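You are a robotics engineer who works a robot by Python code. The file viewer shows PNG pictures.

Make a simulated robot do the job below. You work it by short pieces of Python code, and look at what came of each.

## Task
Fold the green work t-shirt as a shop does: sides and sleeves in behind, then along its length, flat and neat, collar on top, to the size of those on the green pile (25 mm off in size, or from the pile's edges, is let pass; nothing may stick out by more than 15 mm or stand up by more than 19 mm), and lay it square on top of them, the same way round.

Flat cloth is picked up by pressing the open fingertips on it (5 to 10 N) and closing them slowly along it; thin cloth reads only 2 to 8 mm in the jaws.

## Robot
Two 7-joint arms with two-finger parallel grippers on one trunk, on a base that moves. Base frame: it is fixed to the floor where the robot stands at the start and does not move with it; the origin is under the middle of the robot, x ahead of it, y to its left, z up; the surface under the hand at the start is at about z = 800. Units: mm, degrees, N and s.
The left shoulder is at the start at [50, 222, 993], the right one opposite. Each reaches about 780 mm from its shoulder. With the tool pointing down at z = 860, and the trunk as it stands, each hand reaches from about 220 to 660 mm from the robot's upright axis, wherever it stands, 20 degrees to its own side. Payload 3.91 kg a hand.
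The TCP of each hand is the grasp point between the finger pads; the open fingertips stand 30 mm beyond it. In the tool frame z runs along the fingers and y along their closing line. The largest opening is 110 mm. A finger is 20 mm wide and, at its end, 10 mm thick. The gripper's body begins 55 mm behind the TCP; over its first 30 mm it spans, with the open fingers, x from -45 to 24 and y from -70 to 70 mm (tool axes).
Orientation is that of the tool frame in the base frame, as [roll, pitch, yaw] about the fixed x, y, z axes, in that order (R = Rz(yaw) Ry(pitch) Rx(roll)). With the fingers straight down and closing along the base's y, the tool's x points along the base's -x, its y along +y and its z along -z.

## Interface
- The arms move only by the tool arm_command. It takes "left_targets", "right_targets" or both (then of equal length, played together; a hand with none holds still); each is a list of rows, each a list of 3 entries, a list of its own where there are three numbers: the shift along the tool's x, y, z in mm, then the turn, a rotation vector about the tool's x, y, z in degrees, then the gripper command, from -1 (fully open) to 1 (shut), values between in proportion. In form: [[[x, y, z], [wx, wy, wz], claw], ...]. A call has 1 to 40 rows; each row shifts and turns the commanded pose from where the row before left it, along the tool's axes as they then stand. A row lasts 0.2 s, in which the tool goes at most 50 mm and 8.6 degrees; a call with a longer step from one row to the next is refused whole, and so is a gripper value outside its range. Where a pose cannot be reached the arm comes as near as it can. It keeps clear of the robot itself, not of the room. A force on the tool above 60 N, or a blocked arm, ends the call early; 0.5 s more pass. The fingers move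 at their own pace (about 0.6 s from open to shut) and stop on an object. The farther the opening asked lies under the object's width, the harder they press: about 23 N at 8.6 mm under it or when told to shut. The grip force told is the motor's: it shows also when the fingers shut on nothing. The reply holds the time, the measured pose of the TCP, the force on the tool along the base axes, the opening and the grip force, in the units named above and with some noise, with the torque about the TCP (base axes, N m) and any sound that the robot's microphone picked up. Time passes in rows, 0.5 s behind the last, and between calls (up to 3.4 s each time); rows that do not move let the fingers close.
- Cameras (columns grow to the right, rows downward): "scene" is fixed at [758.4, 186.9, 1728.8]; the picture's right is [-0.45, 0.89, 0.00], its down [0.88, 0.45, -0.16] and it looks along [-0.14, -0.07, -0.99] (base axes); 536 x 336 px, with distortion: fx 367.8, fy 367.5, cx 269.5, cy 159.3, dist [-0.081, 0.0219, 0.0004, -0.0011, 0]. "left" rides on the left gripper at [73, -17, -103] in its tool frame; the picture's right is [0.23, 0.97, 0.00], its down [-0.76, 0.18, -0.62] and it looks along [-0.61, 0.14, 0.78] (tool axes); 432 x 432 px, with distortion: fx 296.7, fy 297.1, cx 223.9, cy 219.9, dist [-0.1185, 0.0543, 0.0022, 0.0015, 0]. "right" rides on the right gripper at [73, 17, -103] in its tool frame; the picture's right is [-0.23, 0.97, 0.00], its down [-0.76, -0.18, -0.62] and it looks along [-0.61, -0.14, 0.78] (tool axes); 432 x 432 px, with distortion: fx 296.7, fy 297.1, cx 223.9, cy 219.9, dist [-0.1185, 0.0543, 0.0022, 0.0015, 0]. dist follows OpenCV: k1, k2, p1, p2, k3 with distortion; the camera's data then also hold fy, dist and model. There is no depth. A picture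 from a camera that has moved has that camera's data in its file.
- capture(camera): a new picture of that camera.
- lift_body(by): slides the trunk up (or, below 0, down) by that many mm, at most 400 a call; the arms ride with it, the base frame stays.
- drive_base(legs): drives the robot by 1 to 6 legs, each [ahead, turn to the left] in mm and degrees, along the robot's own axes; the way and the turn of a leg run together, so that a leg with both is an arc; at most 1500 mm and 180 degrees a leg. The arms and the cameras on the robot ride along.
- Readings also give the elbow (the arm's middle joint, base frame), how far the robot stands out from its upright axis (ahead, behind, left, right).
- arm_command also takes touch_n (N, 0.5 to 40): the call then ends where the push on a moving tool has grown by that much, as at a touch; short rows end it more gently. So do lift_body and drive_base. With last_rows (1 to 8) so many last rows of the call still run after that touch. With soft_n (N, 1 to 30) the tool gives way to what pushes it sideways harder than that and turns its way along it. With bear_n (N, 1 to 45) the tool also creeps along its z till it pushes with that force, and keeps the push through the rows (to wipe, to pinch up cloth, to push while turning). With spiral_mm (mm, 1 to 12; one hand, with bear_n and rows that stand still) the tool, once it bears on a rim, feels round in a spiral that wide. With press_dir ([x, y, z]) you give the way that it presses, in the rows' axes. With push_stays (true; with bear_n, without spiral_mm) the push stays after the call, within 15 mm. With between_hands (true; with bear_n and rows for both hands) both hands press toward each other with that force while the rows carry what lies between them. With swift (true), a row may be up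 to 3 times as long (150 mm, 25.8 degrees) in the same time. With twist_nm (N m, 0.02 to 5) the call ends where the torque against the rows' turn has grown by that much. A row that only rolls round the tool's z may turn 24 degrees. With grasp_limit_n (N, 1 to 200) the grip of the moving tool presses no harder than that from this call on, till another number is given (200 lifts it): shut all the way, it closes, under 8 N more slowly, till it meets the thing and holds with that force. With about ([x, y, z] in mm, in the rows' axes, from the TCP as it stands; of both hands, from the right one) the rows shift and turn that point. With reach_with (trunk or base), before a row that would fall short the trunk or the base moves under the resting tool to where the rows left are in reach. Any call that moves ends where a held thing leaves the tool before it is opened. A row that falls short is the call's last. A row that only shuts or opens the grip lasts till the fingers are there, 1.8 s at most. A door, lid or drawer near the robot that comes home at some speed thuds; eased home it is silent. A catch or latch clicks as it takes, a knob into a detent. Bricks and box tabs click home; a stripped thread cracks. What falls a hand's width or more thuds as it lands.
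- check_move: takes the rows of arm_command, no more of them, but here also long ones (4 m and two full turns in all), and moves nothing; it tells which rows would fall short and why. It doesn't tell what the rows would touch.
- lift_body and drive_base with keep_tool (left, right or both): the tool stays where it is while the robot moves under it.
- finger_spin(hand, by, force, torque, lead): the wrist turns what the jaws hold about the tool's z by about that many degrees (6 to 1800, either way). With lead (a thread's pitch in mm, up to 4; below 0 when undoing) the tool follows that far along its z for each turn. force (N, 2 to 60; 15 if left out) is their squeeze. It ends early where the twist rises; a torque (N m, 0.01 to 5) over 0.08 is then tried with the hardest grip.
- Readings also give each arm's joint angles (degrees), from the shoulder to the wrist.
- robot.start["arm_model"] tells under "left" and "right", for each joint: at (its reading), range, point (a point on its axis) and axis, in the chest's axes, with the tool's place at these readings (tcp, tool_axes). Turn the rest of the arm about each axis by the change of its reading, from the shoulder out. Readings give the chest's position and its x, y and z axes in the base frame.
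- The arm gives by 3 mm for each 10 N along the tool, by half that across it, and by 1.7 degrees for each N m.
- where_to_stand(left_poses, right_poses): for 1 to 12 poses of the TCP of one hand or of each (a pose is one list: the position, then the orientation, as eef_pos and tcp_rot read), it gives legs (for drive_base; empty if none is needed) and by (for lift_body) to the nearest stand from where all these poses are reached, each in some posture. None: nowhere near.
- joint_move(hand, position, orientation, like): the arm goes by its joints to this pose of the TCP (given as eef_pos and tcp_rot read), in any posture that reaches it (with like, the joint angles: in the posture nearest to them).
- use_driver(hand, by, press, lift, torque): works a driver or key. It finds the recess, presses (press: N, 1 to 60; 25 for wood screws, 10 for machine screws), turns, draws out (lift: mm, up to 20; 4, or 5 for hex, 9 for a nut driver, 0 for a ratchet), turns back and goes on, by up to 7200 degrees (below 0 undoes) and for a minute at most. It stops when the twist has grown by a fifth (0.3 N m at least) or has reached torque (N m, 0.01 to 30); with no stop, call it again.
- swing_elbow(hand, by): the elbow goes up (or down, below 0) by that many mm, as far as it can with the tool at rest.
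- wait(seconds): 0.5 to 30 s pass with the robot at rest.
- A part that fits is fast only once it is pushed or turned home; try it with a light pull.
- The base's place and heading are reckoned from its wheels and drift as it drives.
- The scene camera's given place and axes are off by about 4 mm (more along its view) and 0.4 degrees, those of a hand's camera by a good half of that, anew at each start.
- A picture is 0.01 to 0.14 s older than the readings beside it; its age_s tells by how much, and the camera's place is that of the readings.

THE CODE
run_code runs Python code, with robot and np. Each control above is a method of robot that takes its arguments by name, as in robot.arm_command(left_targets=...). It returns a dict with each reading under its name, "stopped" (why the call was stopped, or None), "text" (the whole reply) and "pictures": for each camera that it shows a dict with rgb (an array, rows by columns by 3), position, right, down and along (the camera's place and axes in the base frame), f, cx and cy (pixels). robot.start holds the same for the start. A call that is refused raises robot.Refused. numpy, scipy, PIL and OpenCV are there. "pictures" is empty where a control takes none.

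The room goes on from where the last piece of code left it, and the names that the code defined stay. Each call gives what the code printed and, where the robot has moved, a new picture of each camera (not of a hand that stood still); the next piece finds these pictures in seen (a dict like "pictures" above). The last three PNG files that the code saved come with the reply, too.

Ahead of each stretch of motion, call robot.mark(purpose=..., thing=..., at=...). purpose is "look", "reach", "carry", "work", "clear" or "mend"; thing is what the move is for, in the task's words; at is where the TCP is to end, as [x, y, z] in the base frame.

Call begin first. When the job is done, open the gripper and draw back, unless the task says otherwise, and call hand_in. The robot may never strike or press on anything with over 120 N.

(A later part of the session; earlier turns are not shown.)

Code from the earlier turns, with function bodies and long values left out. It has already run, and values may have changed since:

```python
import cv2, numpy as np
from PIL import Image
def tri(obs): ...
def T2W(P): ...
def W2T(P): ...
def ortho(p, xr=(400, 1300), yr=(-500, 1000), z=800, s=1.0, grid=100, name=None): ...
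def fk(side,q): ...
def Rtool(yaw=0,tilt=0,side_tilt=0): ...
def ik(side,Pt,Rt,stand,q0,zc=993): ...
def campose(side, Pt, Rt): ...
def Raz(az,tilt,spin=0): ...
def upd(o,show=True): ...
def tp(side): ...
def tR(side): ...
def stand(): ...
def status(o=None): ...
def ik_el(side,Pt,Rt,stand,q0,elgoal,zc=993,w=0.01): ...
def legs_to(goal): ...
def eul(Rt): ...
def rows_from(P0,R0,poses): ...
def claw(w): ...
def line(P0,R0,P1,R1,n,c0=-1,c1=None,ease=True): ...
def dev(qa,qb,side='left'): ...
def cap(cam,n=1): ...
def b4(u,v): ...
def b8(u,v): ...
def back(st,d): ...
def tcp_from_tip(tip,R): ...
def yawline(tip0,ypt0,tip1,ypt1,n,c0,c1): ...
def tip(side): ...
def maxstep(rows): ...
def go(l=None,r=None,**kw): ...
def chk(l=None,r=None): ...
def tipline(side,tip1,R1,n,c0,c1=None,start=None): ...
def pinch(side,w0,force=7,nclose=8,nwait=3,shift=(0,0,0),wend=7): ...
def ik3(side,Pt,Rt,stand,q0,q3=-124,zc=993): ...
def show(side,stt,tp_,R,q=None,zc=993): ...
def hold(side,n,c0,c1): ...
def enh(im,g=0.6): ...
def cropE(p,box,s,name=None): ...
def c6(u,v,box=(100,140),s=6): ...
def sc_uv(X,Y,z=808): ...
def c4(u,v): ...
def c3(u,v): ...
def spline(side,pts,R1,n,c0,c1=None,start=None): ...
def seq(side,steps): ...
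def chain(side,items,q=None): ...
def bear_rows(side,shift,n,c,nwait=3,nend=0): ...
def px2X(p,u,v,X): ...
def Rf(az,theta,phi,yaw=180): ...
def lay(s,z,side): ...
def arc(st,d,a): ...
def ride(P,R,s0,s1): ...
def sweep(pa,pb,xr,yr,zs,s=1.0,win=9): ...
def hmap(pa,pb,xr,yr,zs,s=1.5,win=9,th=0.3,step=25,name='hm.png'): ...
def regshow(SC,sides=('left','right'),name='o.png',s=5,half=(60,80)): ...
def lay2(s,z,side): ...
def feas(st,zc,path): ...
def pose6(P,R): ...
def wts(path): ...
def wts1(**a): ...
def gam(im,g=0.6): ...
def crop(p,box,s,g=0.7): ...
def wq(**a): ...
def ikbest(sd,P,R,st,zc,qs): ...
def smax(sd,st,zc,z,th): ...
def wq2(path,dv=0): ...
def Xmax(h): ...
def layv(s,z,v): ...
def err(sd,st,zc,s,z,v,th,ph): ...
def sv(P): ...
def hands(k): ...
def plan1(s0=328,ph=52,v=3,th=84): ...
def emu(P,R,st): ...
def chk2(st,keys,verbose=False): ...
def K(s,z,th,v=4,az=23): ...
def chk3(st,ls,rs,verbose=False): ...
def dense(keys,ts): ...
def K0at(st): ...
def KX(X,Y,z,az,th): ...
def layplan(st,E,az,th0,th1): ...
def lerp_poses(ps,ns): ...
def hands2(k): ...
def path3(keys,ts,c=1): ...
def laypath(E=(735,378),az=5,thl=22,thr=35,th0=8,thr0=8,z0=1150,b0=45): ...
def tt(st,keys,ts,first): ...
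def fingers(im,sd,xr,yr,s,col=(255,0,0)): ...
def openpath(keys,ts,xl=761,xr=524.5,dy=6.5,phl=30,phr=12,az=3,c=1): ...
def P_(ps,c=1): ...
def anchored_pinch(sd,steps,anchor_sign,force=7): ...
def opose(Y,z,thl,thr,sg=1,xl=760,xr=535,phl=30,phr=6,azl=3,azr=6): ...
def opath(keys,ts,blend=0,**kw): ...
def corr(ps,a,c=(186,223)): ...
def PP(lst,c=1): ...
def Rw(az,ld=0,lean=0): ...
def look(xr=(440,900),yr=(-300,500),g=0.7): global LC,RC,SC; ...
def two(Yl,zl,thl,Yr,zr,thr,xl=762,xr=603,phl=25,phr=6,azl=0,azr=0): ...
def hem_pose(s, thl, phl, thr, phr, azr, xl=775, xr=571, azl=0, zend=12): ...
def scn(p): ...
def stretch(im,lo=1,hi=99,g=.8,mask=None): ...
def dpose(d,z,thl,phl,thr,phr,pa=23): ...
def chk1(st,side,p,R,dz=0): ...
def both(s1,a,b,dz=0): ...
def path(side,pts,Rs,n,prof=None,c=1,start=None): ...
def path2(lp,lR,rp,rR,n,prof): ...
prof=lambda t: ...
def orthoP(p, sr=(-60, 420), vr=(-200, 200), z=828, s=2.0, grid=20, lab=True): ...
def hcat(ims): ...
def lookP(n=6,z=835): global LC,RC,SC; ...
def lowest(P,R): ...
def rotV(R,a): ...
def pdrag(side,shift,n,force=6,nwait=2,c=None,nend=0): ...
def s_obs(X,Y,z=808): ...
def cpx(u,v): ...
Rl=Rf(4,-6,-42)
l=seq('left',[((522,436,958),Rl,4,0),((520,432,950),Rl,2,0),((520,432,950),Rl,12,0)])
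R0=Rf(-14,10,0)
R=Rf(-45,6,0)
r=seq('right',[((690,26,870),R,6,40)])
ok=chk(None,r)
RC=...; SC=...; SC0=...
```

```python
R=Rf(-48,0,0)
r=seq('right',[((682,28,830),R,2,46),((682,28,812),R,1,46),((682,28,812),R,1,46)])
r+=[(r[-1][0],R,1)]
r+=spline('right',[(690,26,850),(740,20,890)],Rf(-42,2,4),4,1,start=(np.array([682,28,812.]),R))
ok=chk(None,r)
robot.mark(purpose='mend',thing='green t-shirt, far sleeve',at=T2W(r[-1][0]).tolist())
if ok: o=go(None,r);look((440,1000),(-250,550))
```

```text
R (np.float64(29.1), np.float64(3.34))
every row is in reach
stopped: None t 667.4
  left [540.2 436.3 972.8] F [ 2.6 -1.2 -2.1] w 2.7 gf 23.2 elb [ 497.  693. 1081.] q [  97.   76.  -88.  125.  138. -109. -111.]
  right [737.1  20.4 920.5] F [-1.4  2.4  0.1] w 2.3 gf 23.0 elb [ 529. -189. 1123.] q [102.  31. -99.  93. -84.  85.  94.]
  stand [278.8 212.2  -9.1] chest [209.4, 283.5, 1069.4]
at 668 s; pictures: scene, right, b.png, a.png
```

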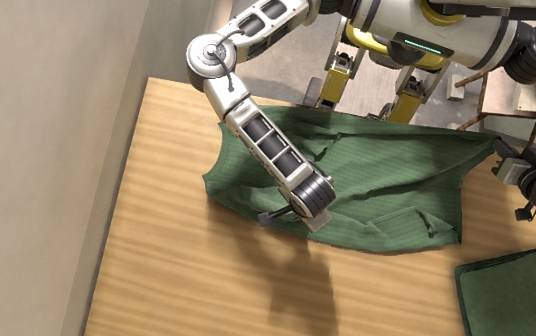

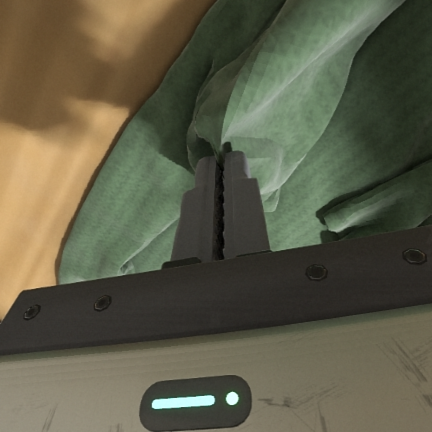

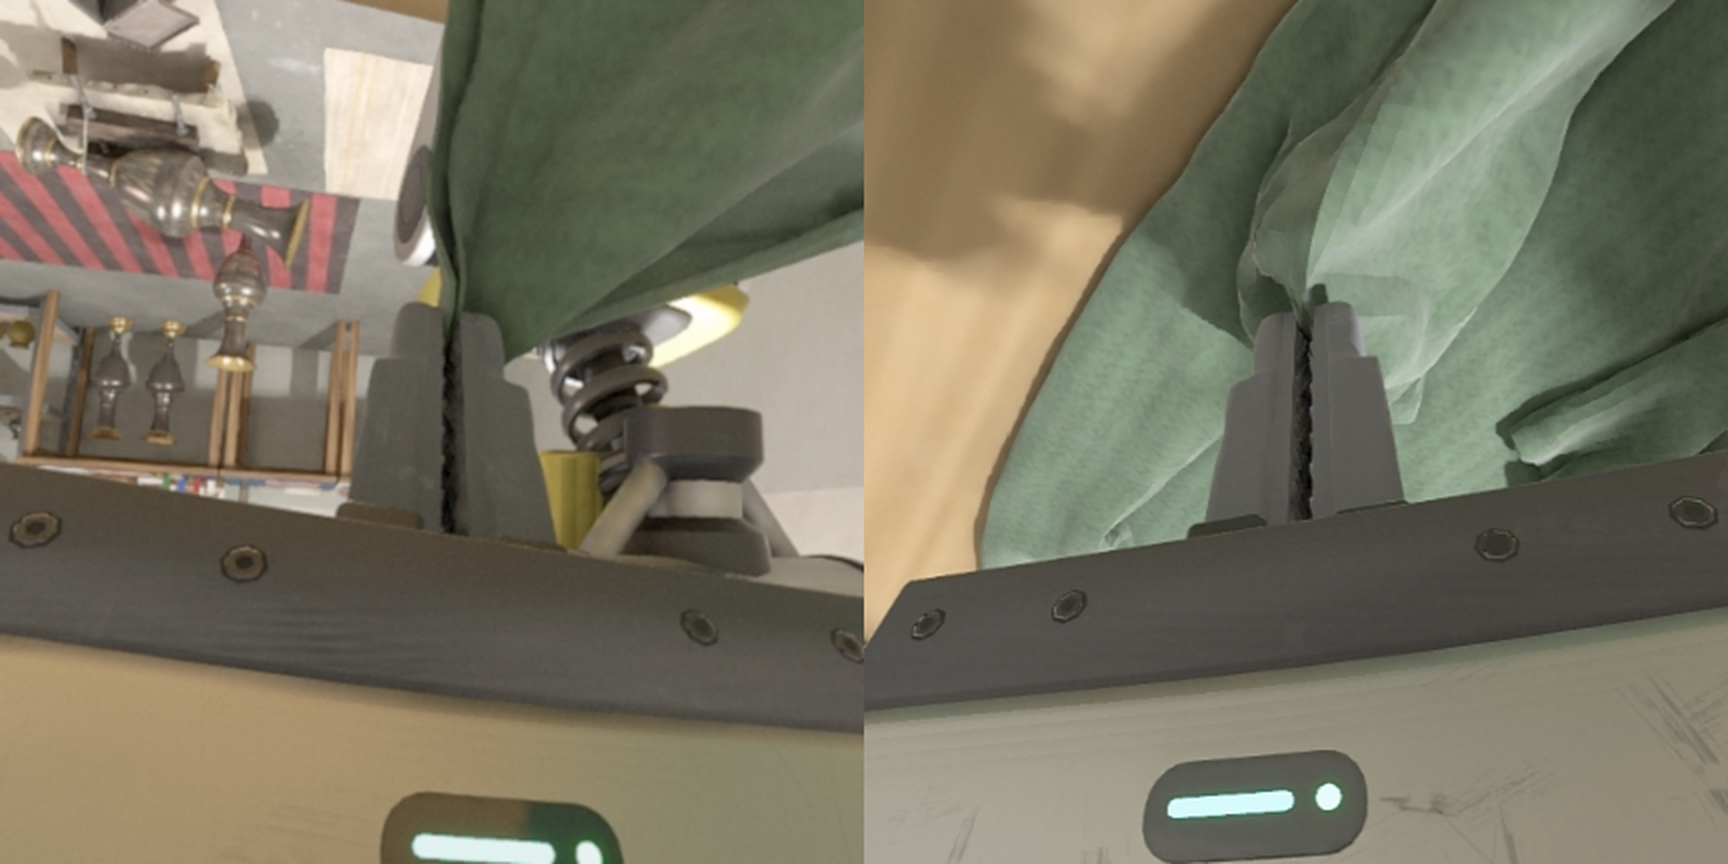

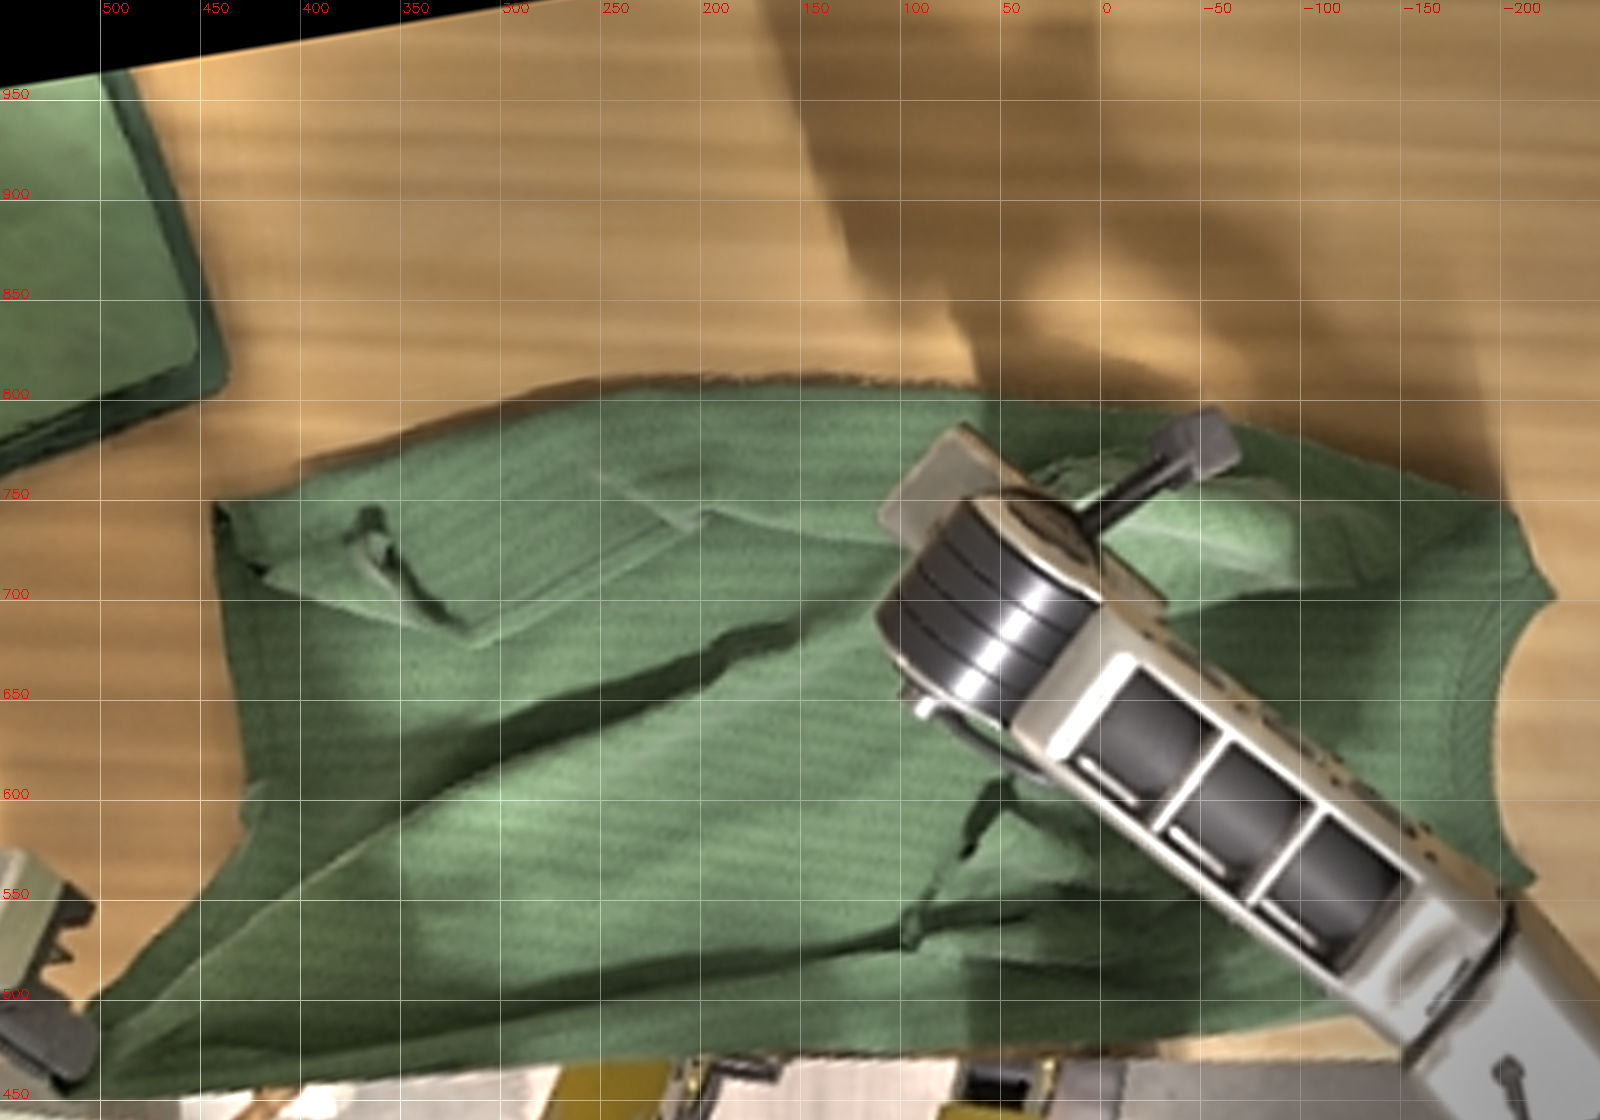

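```python
status()
R=Rf(-30,2,20)
r=spline('right',[(810,10,905),(890,-2,860),(925,-6,816)],R,8,1)
t1=np.array([925,-6,816.])
r+=[(r[-1][0],R,claw(20)),(r[-1][0],R,claw(34))]
r2=spline('right',[(905,-4,865),(760,10,905),(640,28,875)],Rf(-20,8,-4),10,claw(34),claw(40),start=(t1,R))
r+=r2
ok=chk(None,r)
robot.mark(purpose='mend',thing='green t-shirt, far sleeve',at=T2W(r[7][0]).tolist())
if ok: o=go(None,r);look((440,1000),(-250,550))
```

```text
left [540.2 436.3 972.8] F [ 2.6 -1.2 -2.1] w 2.7 gf 23.2 elb [ 497.  693. 1081.] q [  97.   76.  -88.  125.  138. -109. -111.]
  right [737.1  20.4 920.5] F [-1.4  2.4  0.1] w 2.3 gf 23.0 elb [ 529. -189. 1123.] q [102.  31. -99.  93. -84.  85.  94.]
  stand [278.8 212.2  -9.1] chest [209.4, 283.5, 1069.4]
R (np.float64(42.1), np.float64(3.27))
every row is in reach
stopped: None t 672.6
  left [540.1 436.4 972.9] F [ 2.6 -0.7 -1.6] w 2.7 gf 22.7 elb [ 497.  693. 1080.] q [  97.   76.  -88.  125.  138. -109. -111.]
  right [640.4  23.8 904.7] F [0.2 0.8 1.3] w 39.4 gf 0.1 elb [ 480. -244. 1105.] q [100.  45. -97. 114. -78.  80.  79.]
  stand [278.8 212.2  -9.1] chest [209.4, 283.6, 1069.1]
at 673 s; pictures: scene, right, b.png, a.png
```

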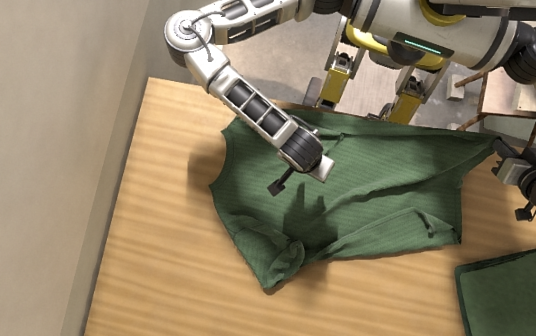

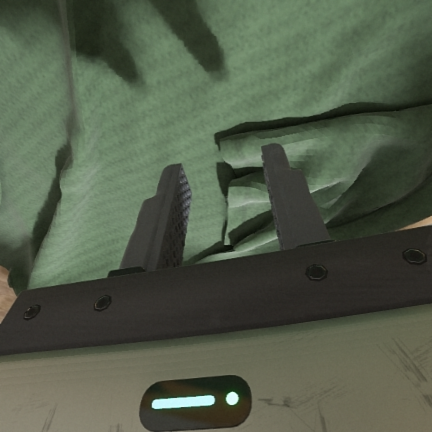

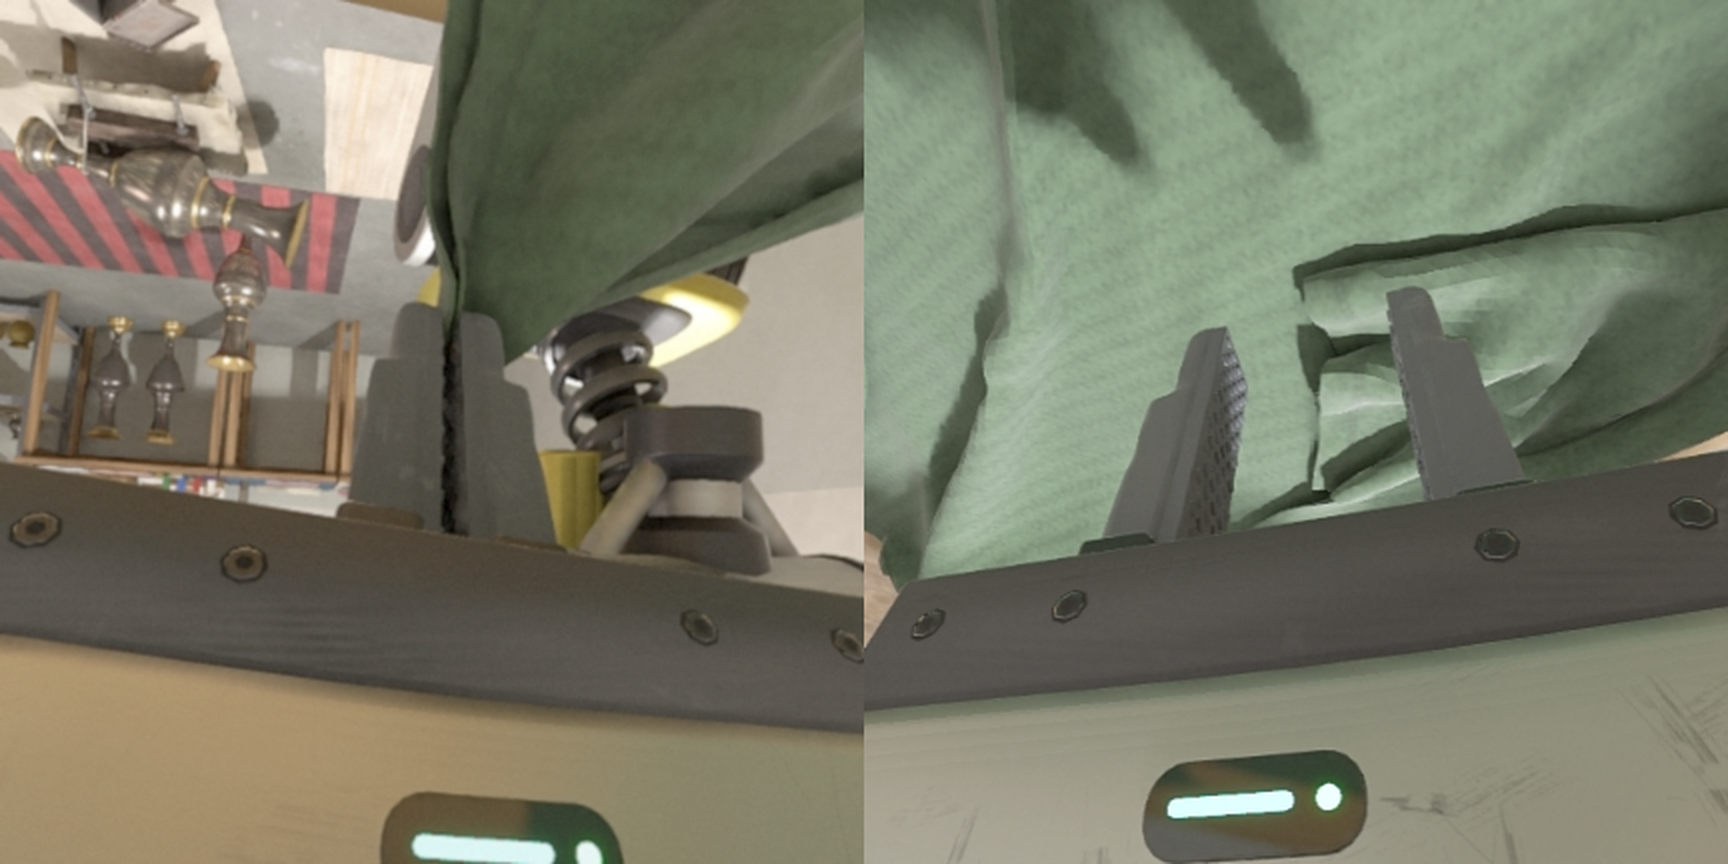

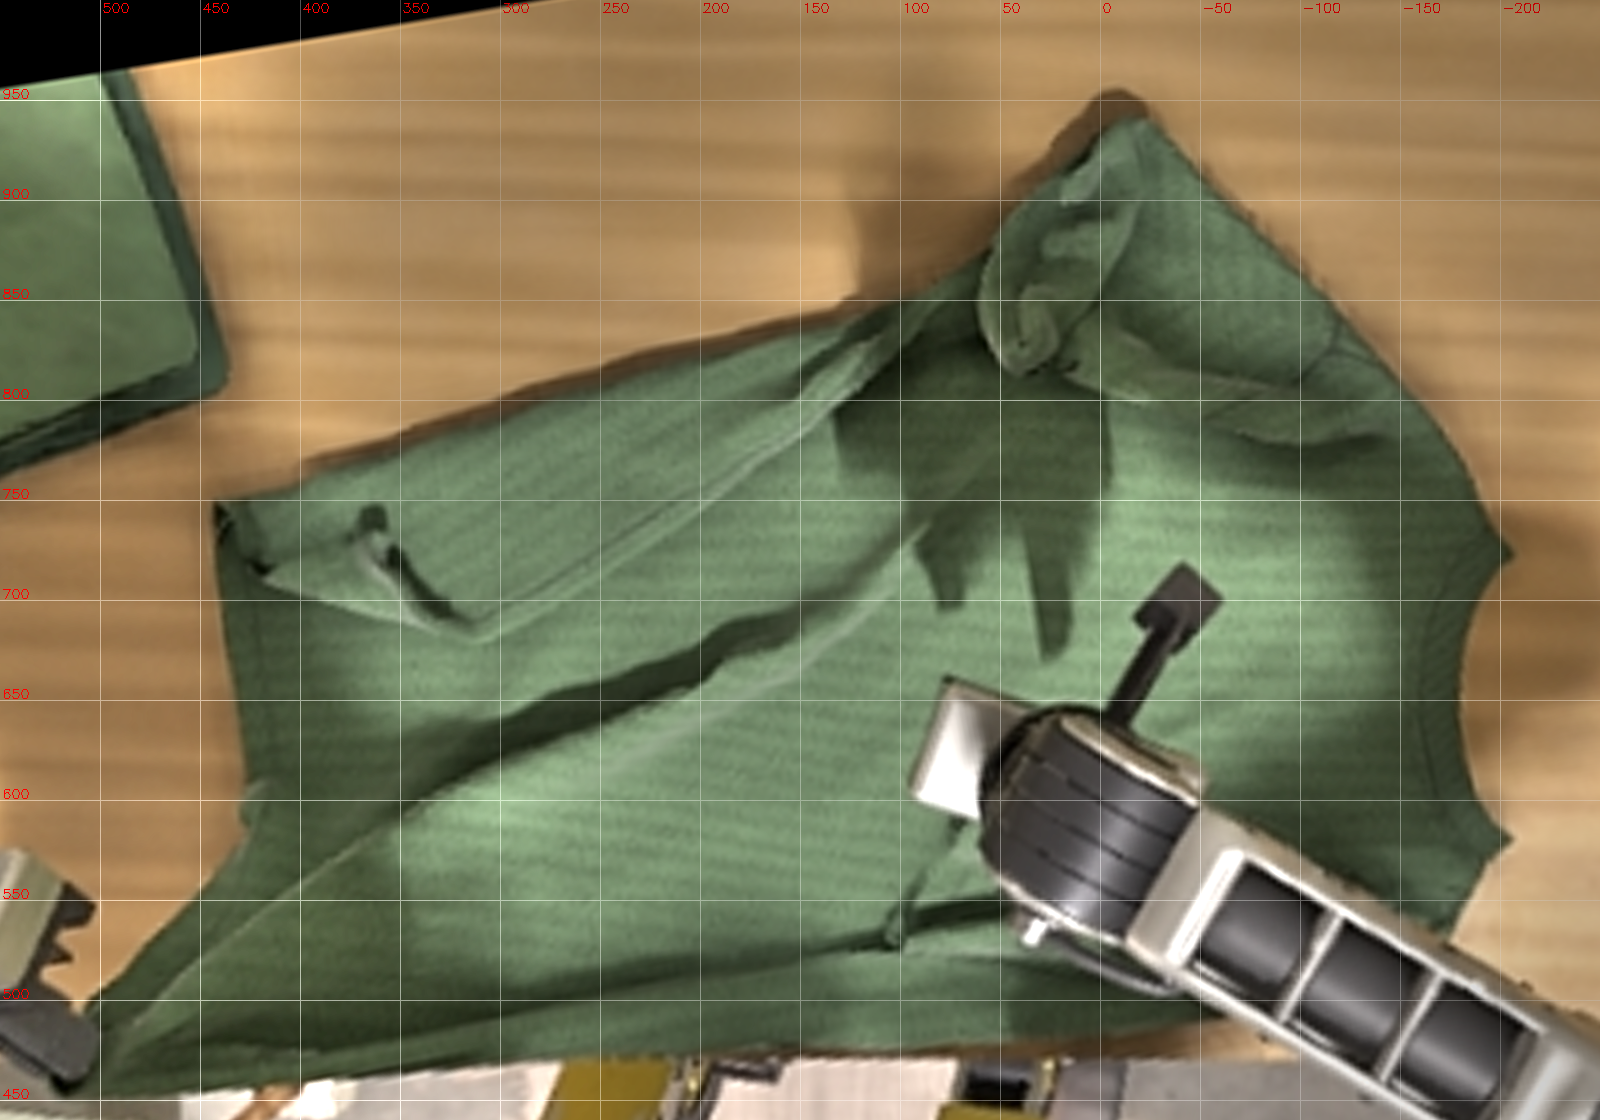

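```python
ims=[enh(ortho(RC,(500,700),(-80,140),z=z,s=3.5,grid=20),.7) for z in (806,816)]
Image.fromarray(np.hstack(ims)).save('c.png')
Image.fromarray(enh(RC['rgb'],.7)[80:270,170:432]).resize((1310,950),Image.LANCZOS).save('d.png')
```

```text
at 673 s; pictures: c.png, d.png
```

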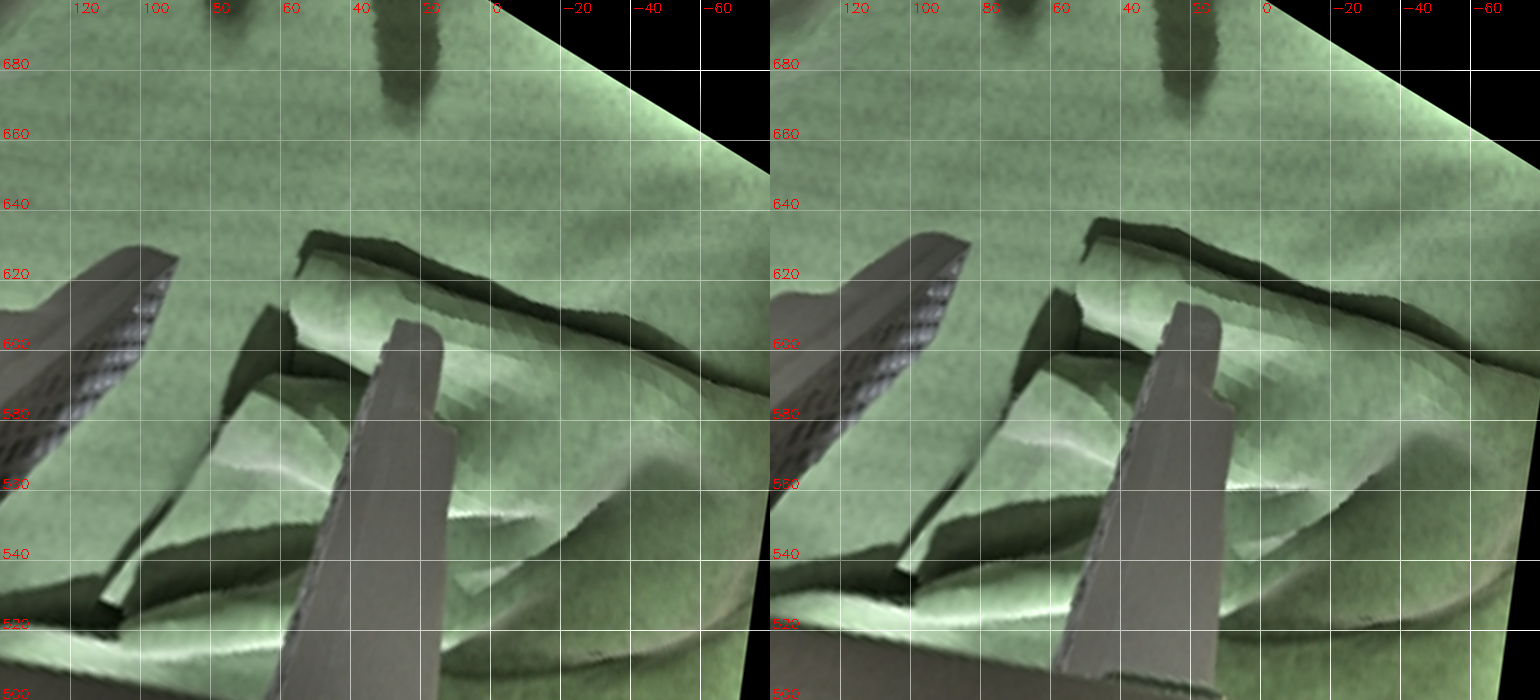

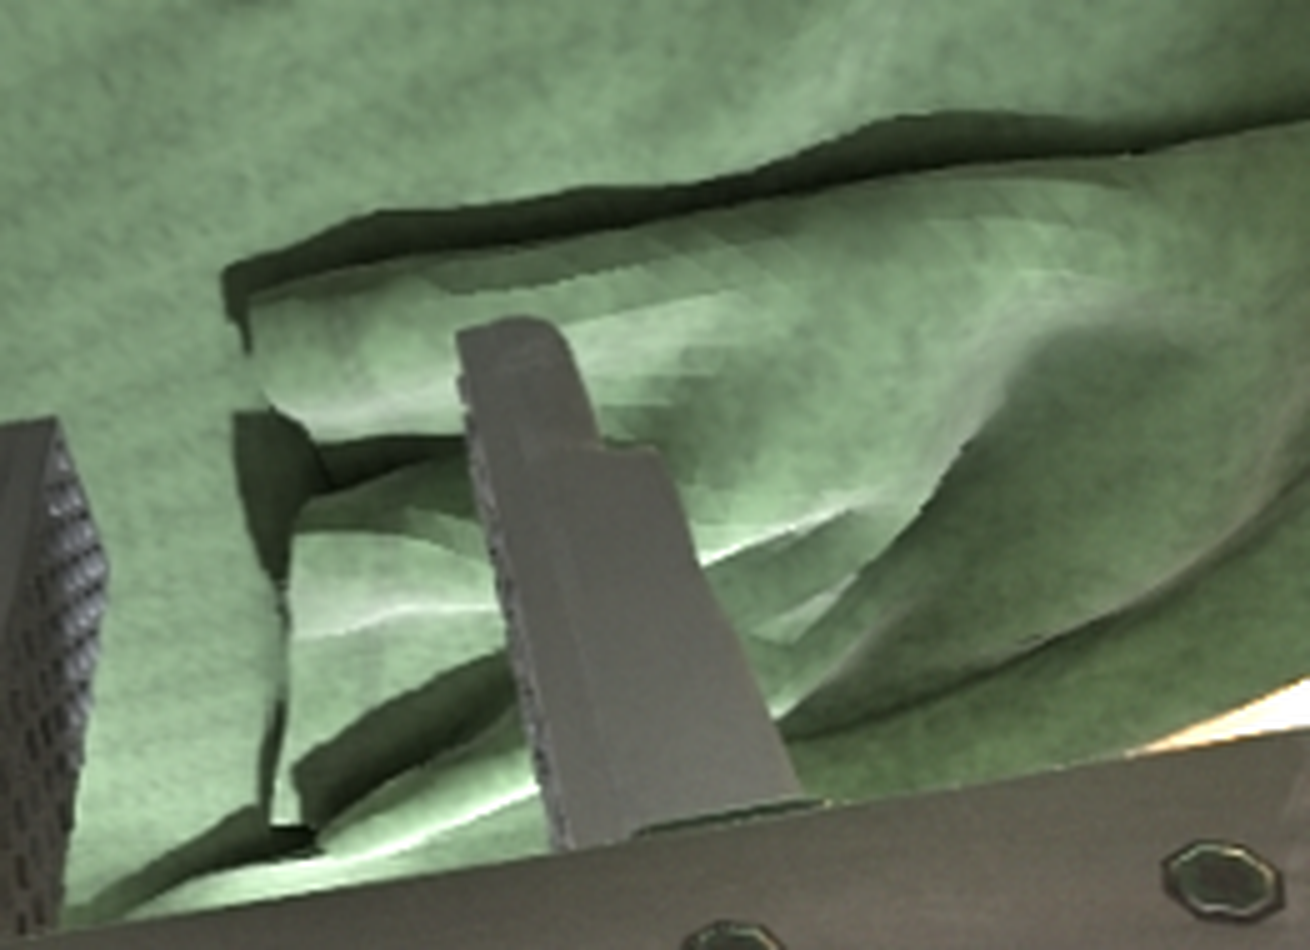

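```python
R=Rf(70,4,0)
r=seq('right',[((624,33,832),R,11,32),((622,34,808),R,2,32),((622,34,808),R,1,32)])
r+=[(r[-1][0],R,1)]
r+=spline('right',[(618,28,845),(605,10,885)],Rf(60,0,0),4,1,start=(np.array([622,34,808.]),R))
ok=chk(None,r)
robot.mark(purpose='mend',thing='green t-shirt, near sleeve',at=T2W(r[13][0]).tolist())
if ok: o=go(None,r);look((440,1000),(-250,550))
```

```text
R (np.float64(24.0), np.float64(8.16))
every row is in reach
stopped: None t 677.6
  left [540.2 436.5 972.8] F [ 2.5 -1.  -1.6] w 2.7 gf 23.0 elb [ 497.  693. 1080.] q [  97.   76.  -88.  125.  138. -109. -111.]
  right [604.6   9.5 915.4] F [1.5 1.  0.1] w 2.7 gf 22.9 elb [ 475. -247. 1111.] q [102.  46. -95. 123. -82.  89.   7.]
  stand [278.8 212.2  -9.1] chest [209.4, 283.6, 1068.2]
at 678 s; pictures: scene, right, b.png, a.png
```

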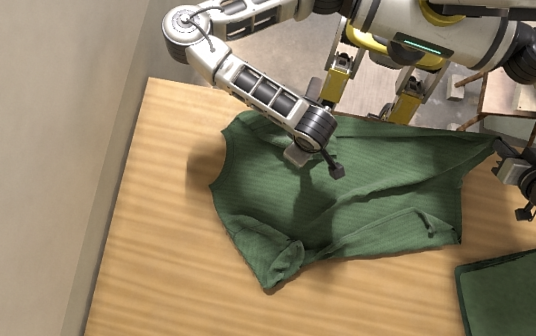

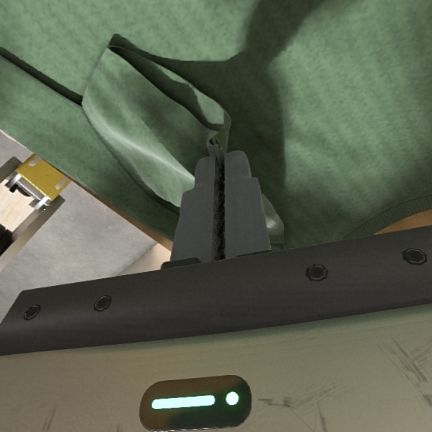

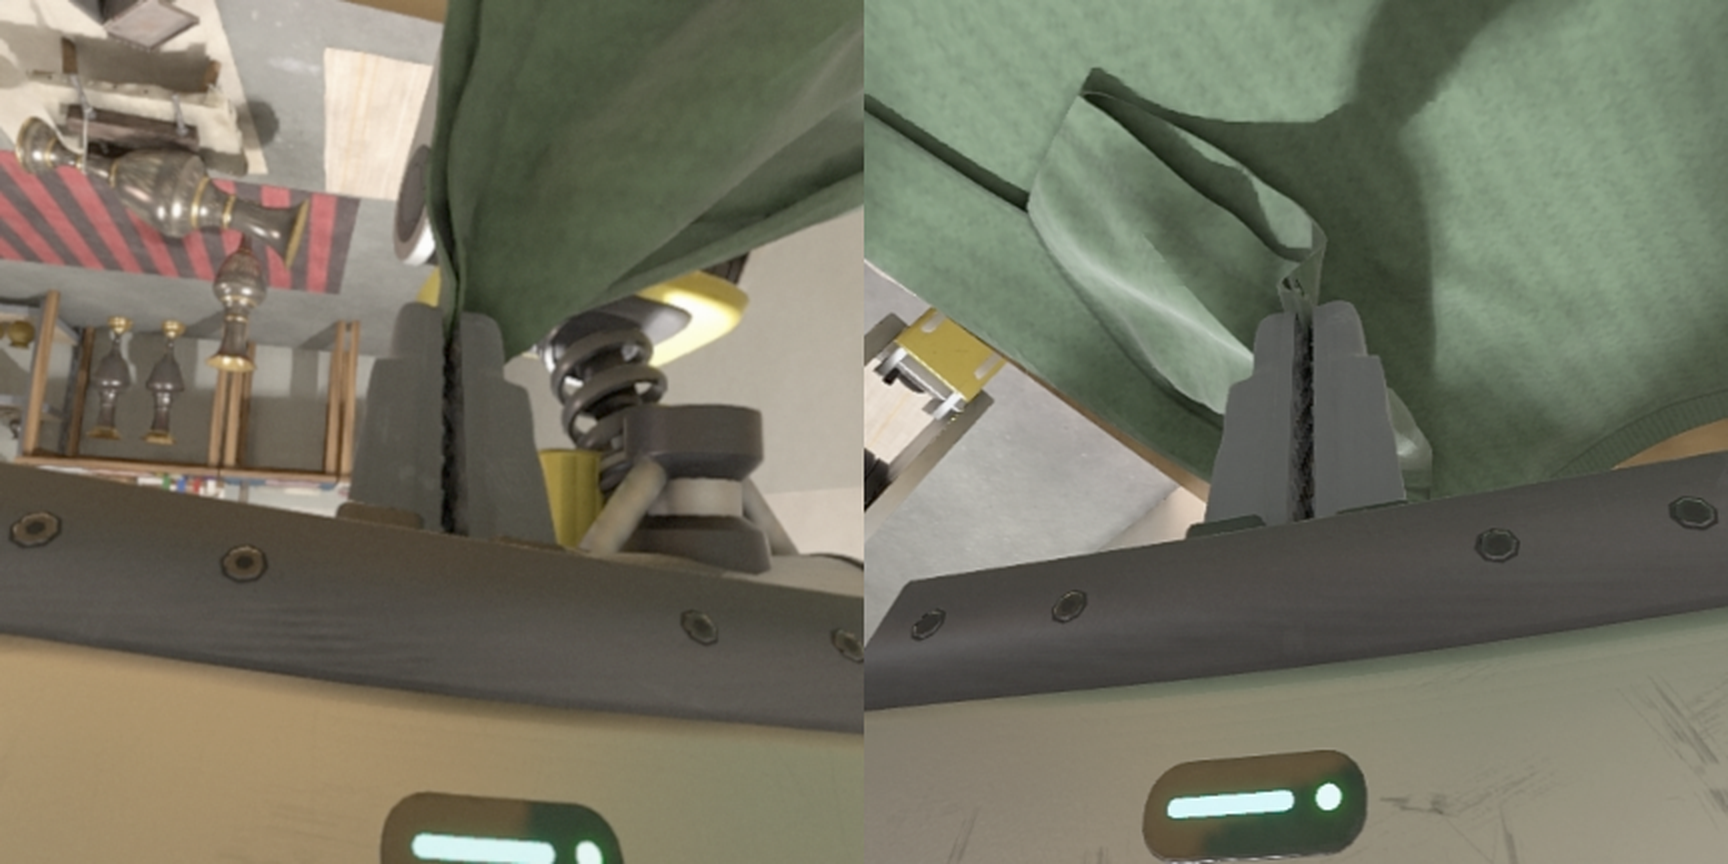

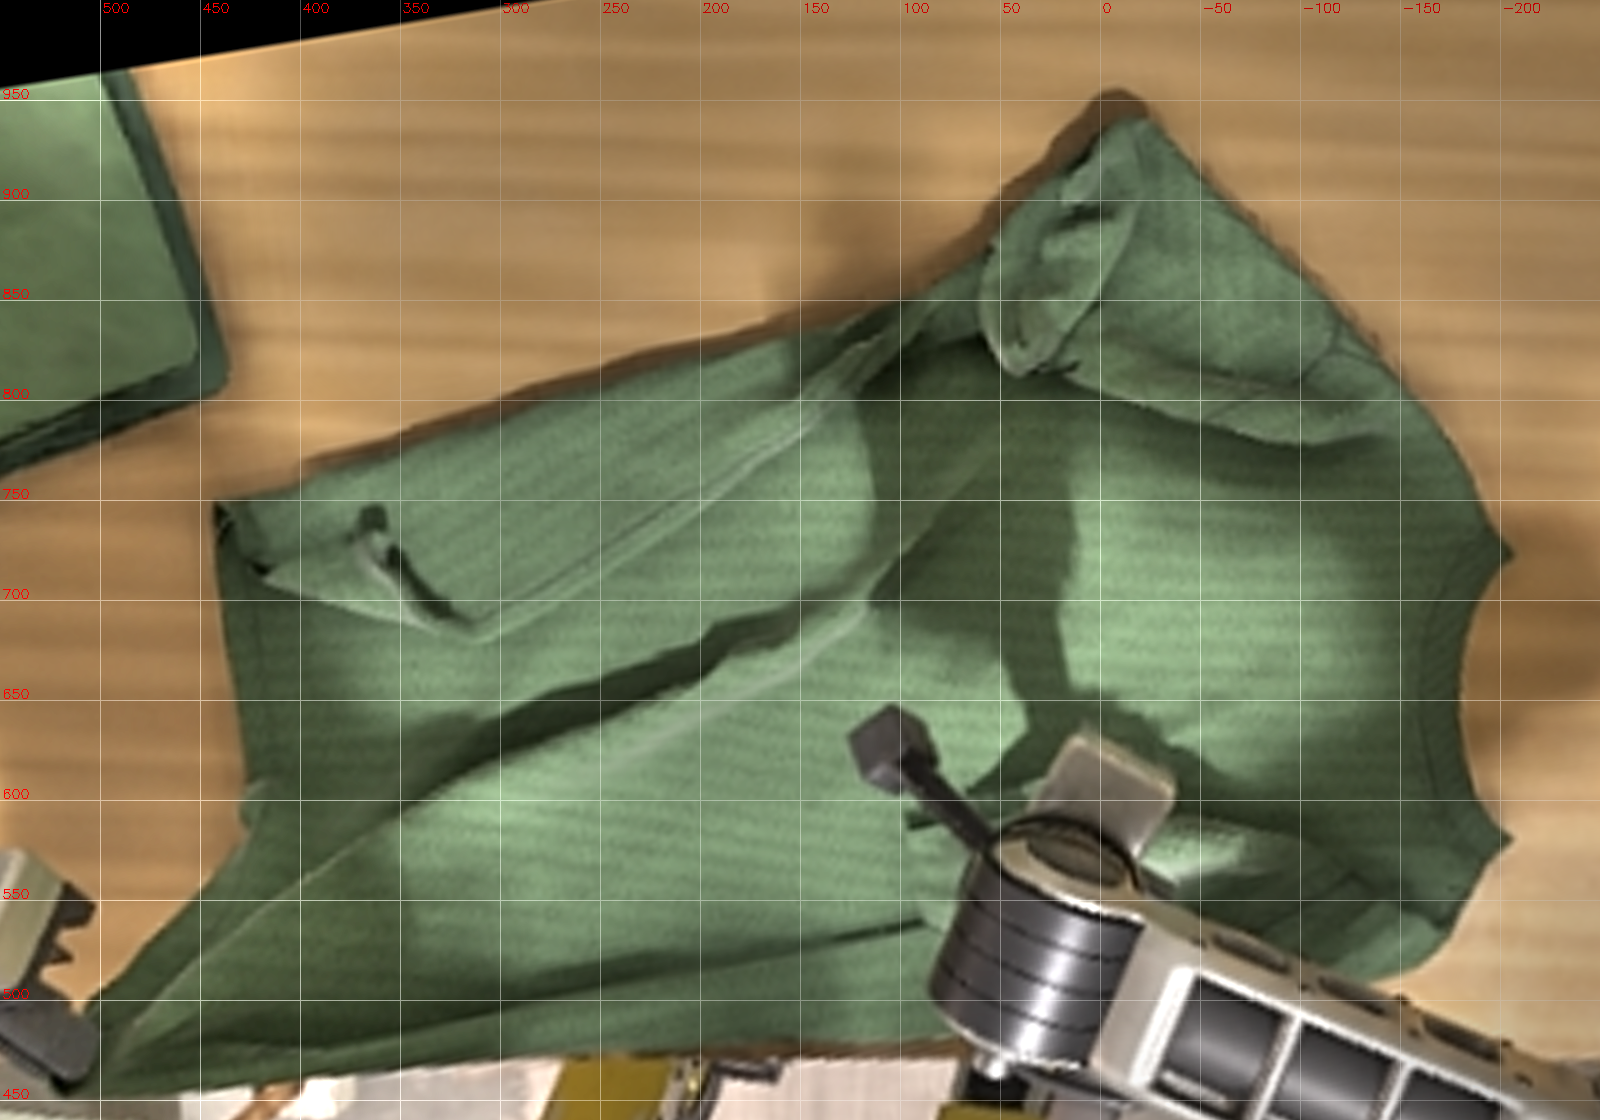

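```python
Rr=Rw(40,180,28);Rl=Rf(4,-6,-38)
print(Rr[:,2].round(2))
r=spline('right',[(585,-18,950),(565,-37,1010)],Rr,7,1)
l=spline('left',[(524,448,936),(530,460,920)],Rl,7,1)
ok=chk(l,r)
robot.mark(purpose='mend',thing='green t-shirt, near side and sleeve',at=T2W(r[-1][0]).tolist())
if ok: o=go(l,r);look((440,1000),(-250,550))
```

```text
[-0.47  0.   -0.88]
L (np.float64(7.0), np.float64(0.69))
R (np.float64(22.6), np.float64(5.86))
every row is in reach
stopped: None t 679.7
  left [548.2 463.6 943.3] F [ 2.3 -0.9 -1.2] w 2.7 gf 23.5 elb [ 473.  703. 1074.] q [  94.   82.  -89.  125.  129. -108. -118.]
  right [ 579.7  -37.  1035.6] F [ 0.1 -2.1 -0.8] w 2.7 gf 22.9 elb [ 459. -235. 1184.] q [ 122.   44. -105.  102.  -45.  111.   11.]
  stand [278.8 212.2  -9.1] chest [209.4, 283.6, 1069.4]
at 680 s; pictures: scene, right, left, b.png, a.png
```

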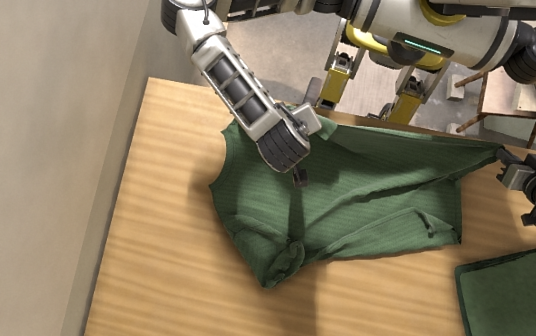

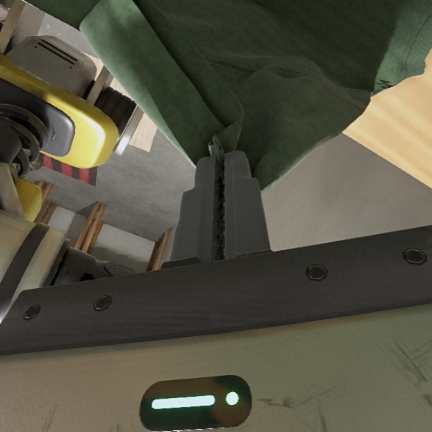

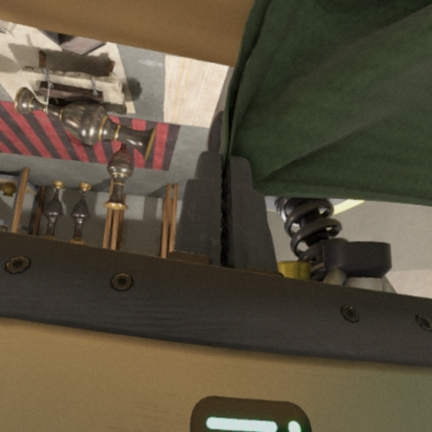

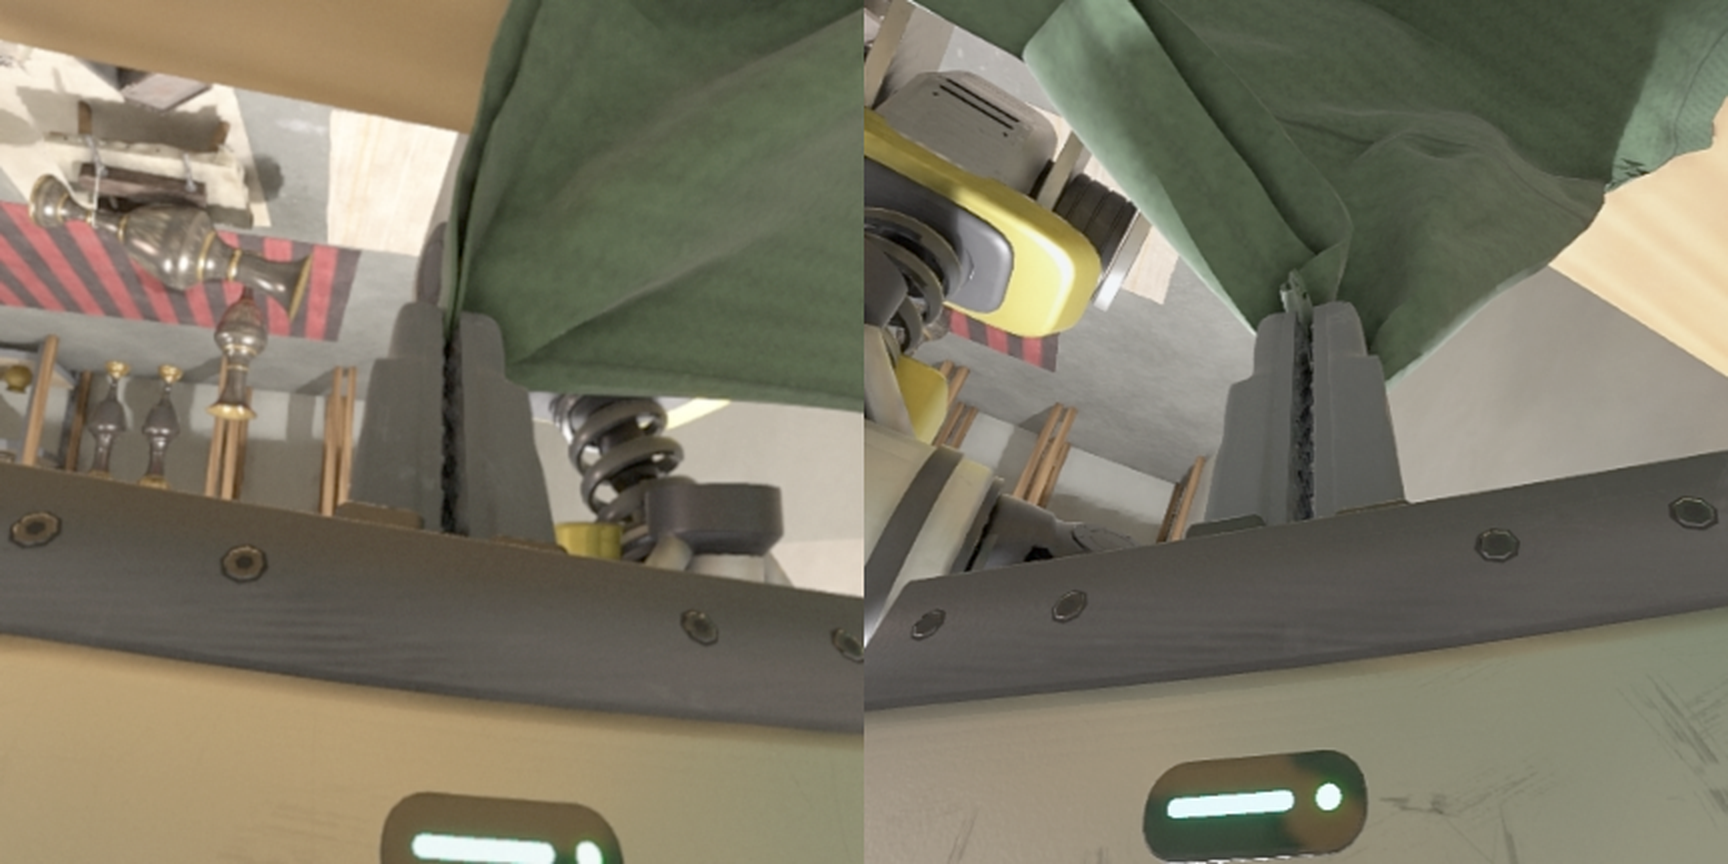

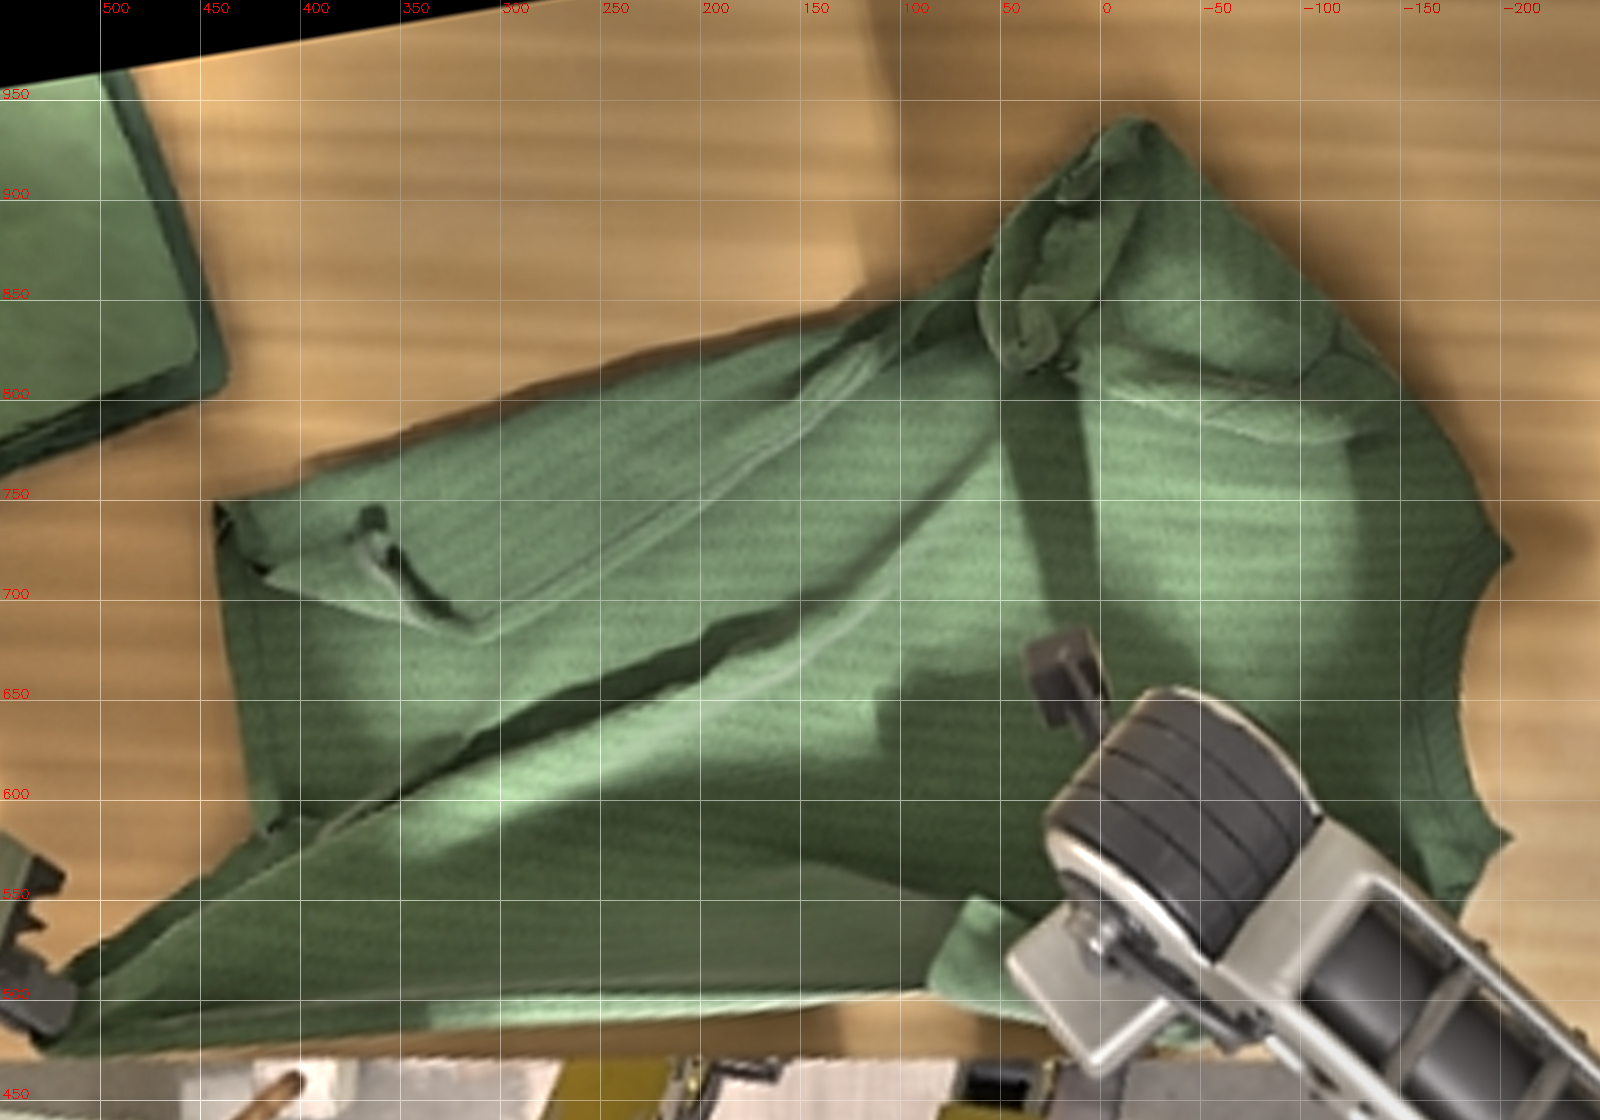

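```python
r=spline('right',[(640,-38,936),(708,-39,864),(750,-39,820)],Rf(35,0,0),13,1)
l=spline('left',[(580,468,872),(627,472,818)],Rf(0,-14,-10),7,1)
l+=[l[-1]]*6
ok=chk(l,r)
robot.mark(purpose='mend',thing='green t-shirt, near side and sleeve',at=T2W(r[-1][0]).tolist())
if ok: o=go(l,r);look((440,1000),(-250,550))
```

```text
L (np.float64(22.0), np.float64(4.93))
R (np.float64(23.2), np.float64(2.61))
every row is in reach
stopped: None t 683.3
  left [632.6 479.4 846.8] F [ 1.1 -0.   0.3] w 2.7 gf 22.7 elb [ 448.  712. 1065.] q [  84.   87.  -92.  122.  102.  -81. -139.]
  right [749.6 -38.7 850.1] F [-0.7  2.3  0.6] w 2.7 gf 22.4 elb [ 522. -200. 1115.] q [ 102.   33. -114.   86.  -78.   74.    4.]
  stand [278.8 212.2  -9.1] chest [209.3, 283.5, 1069.5]
at 683 s; pictures: scene, right, left, b.png, a.png
```

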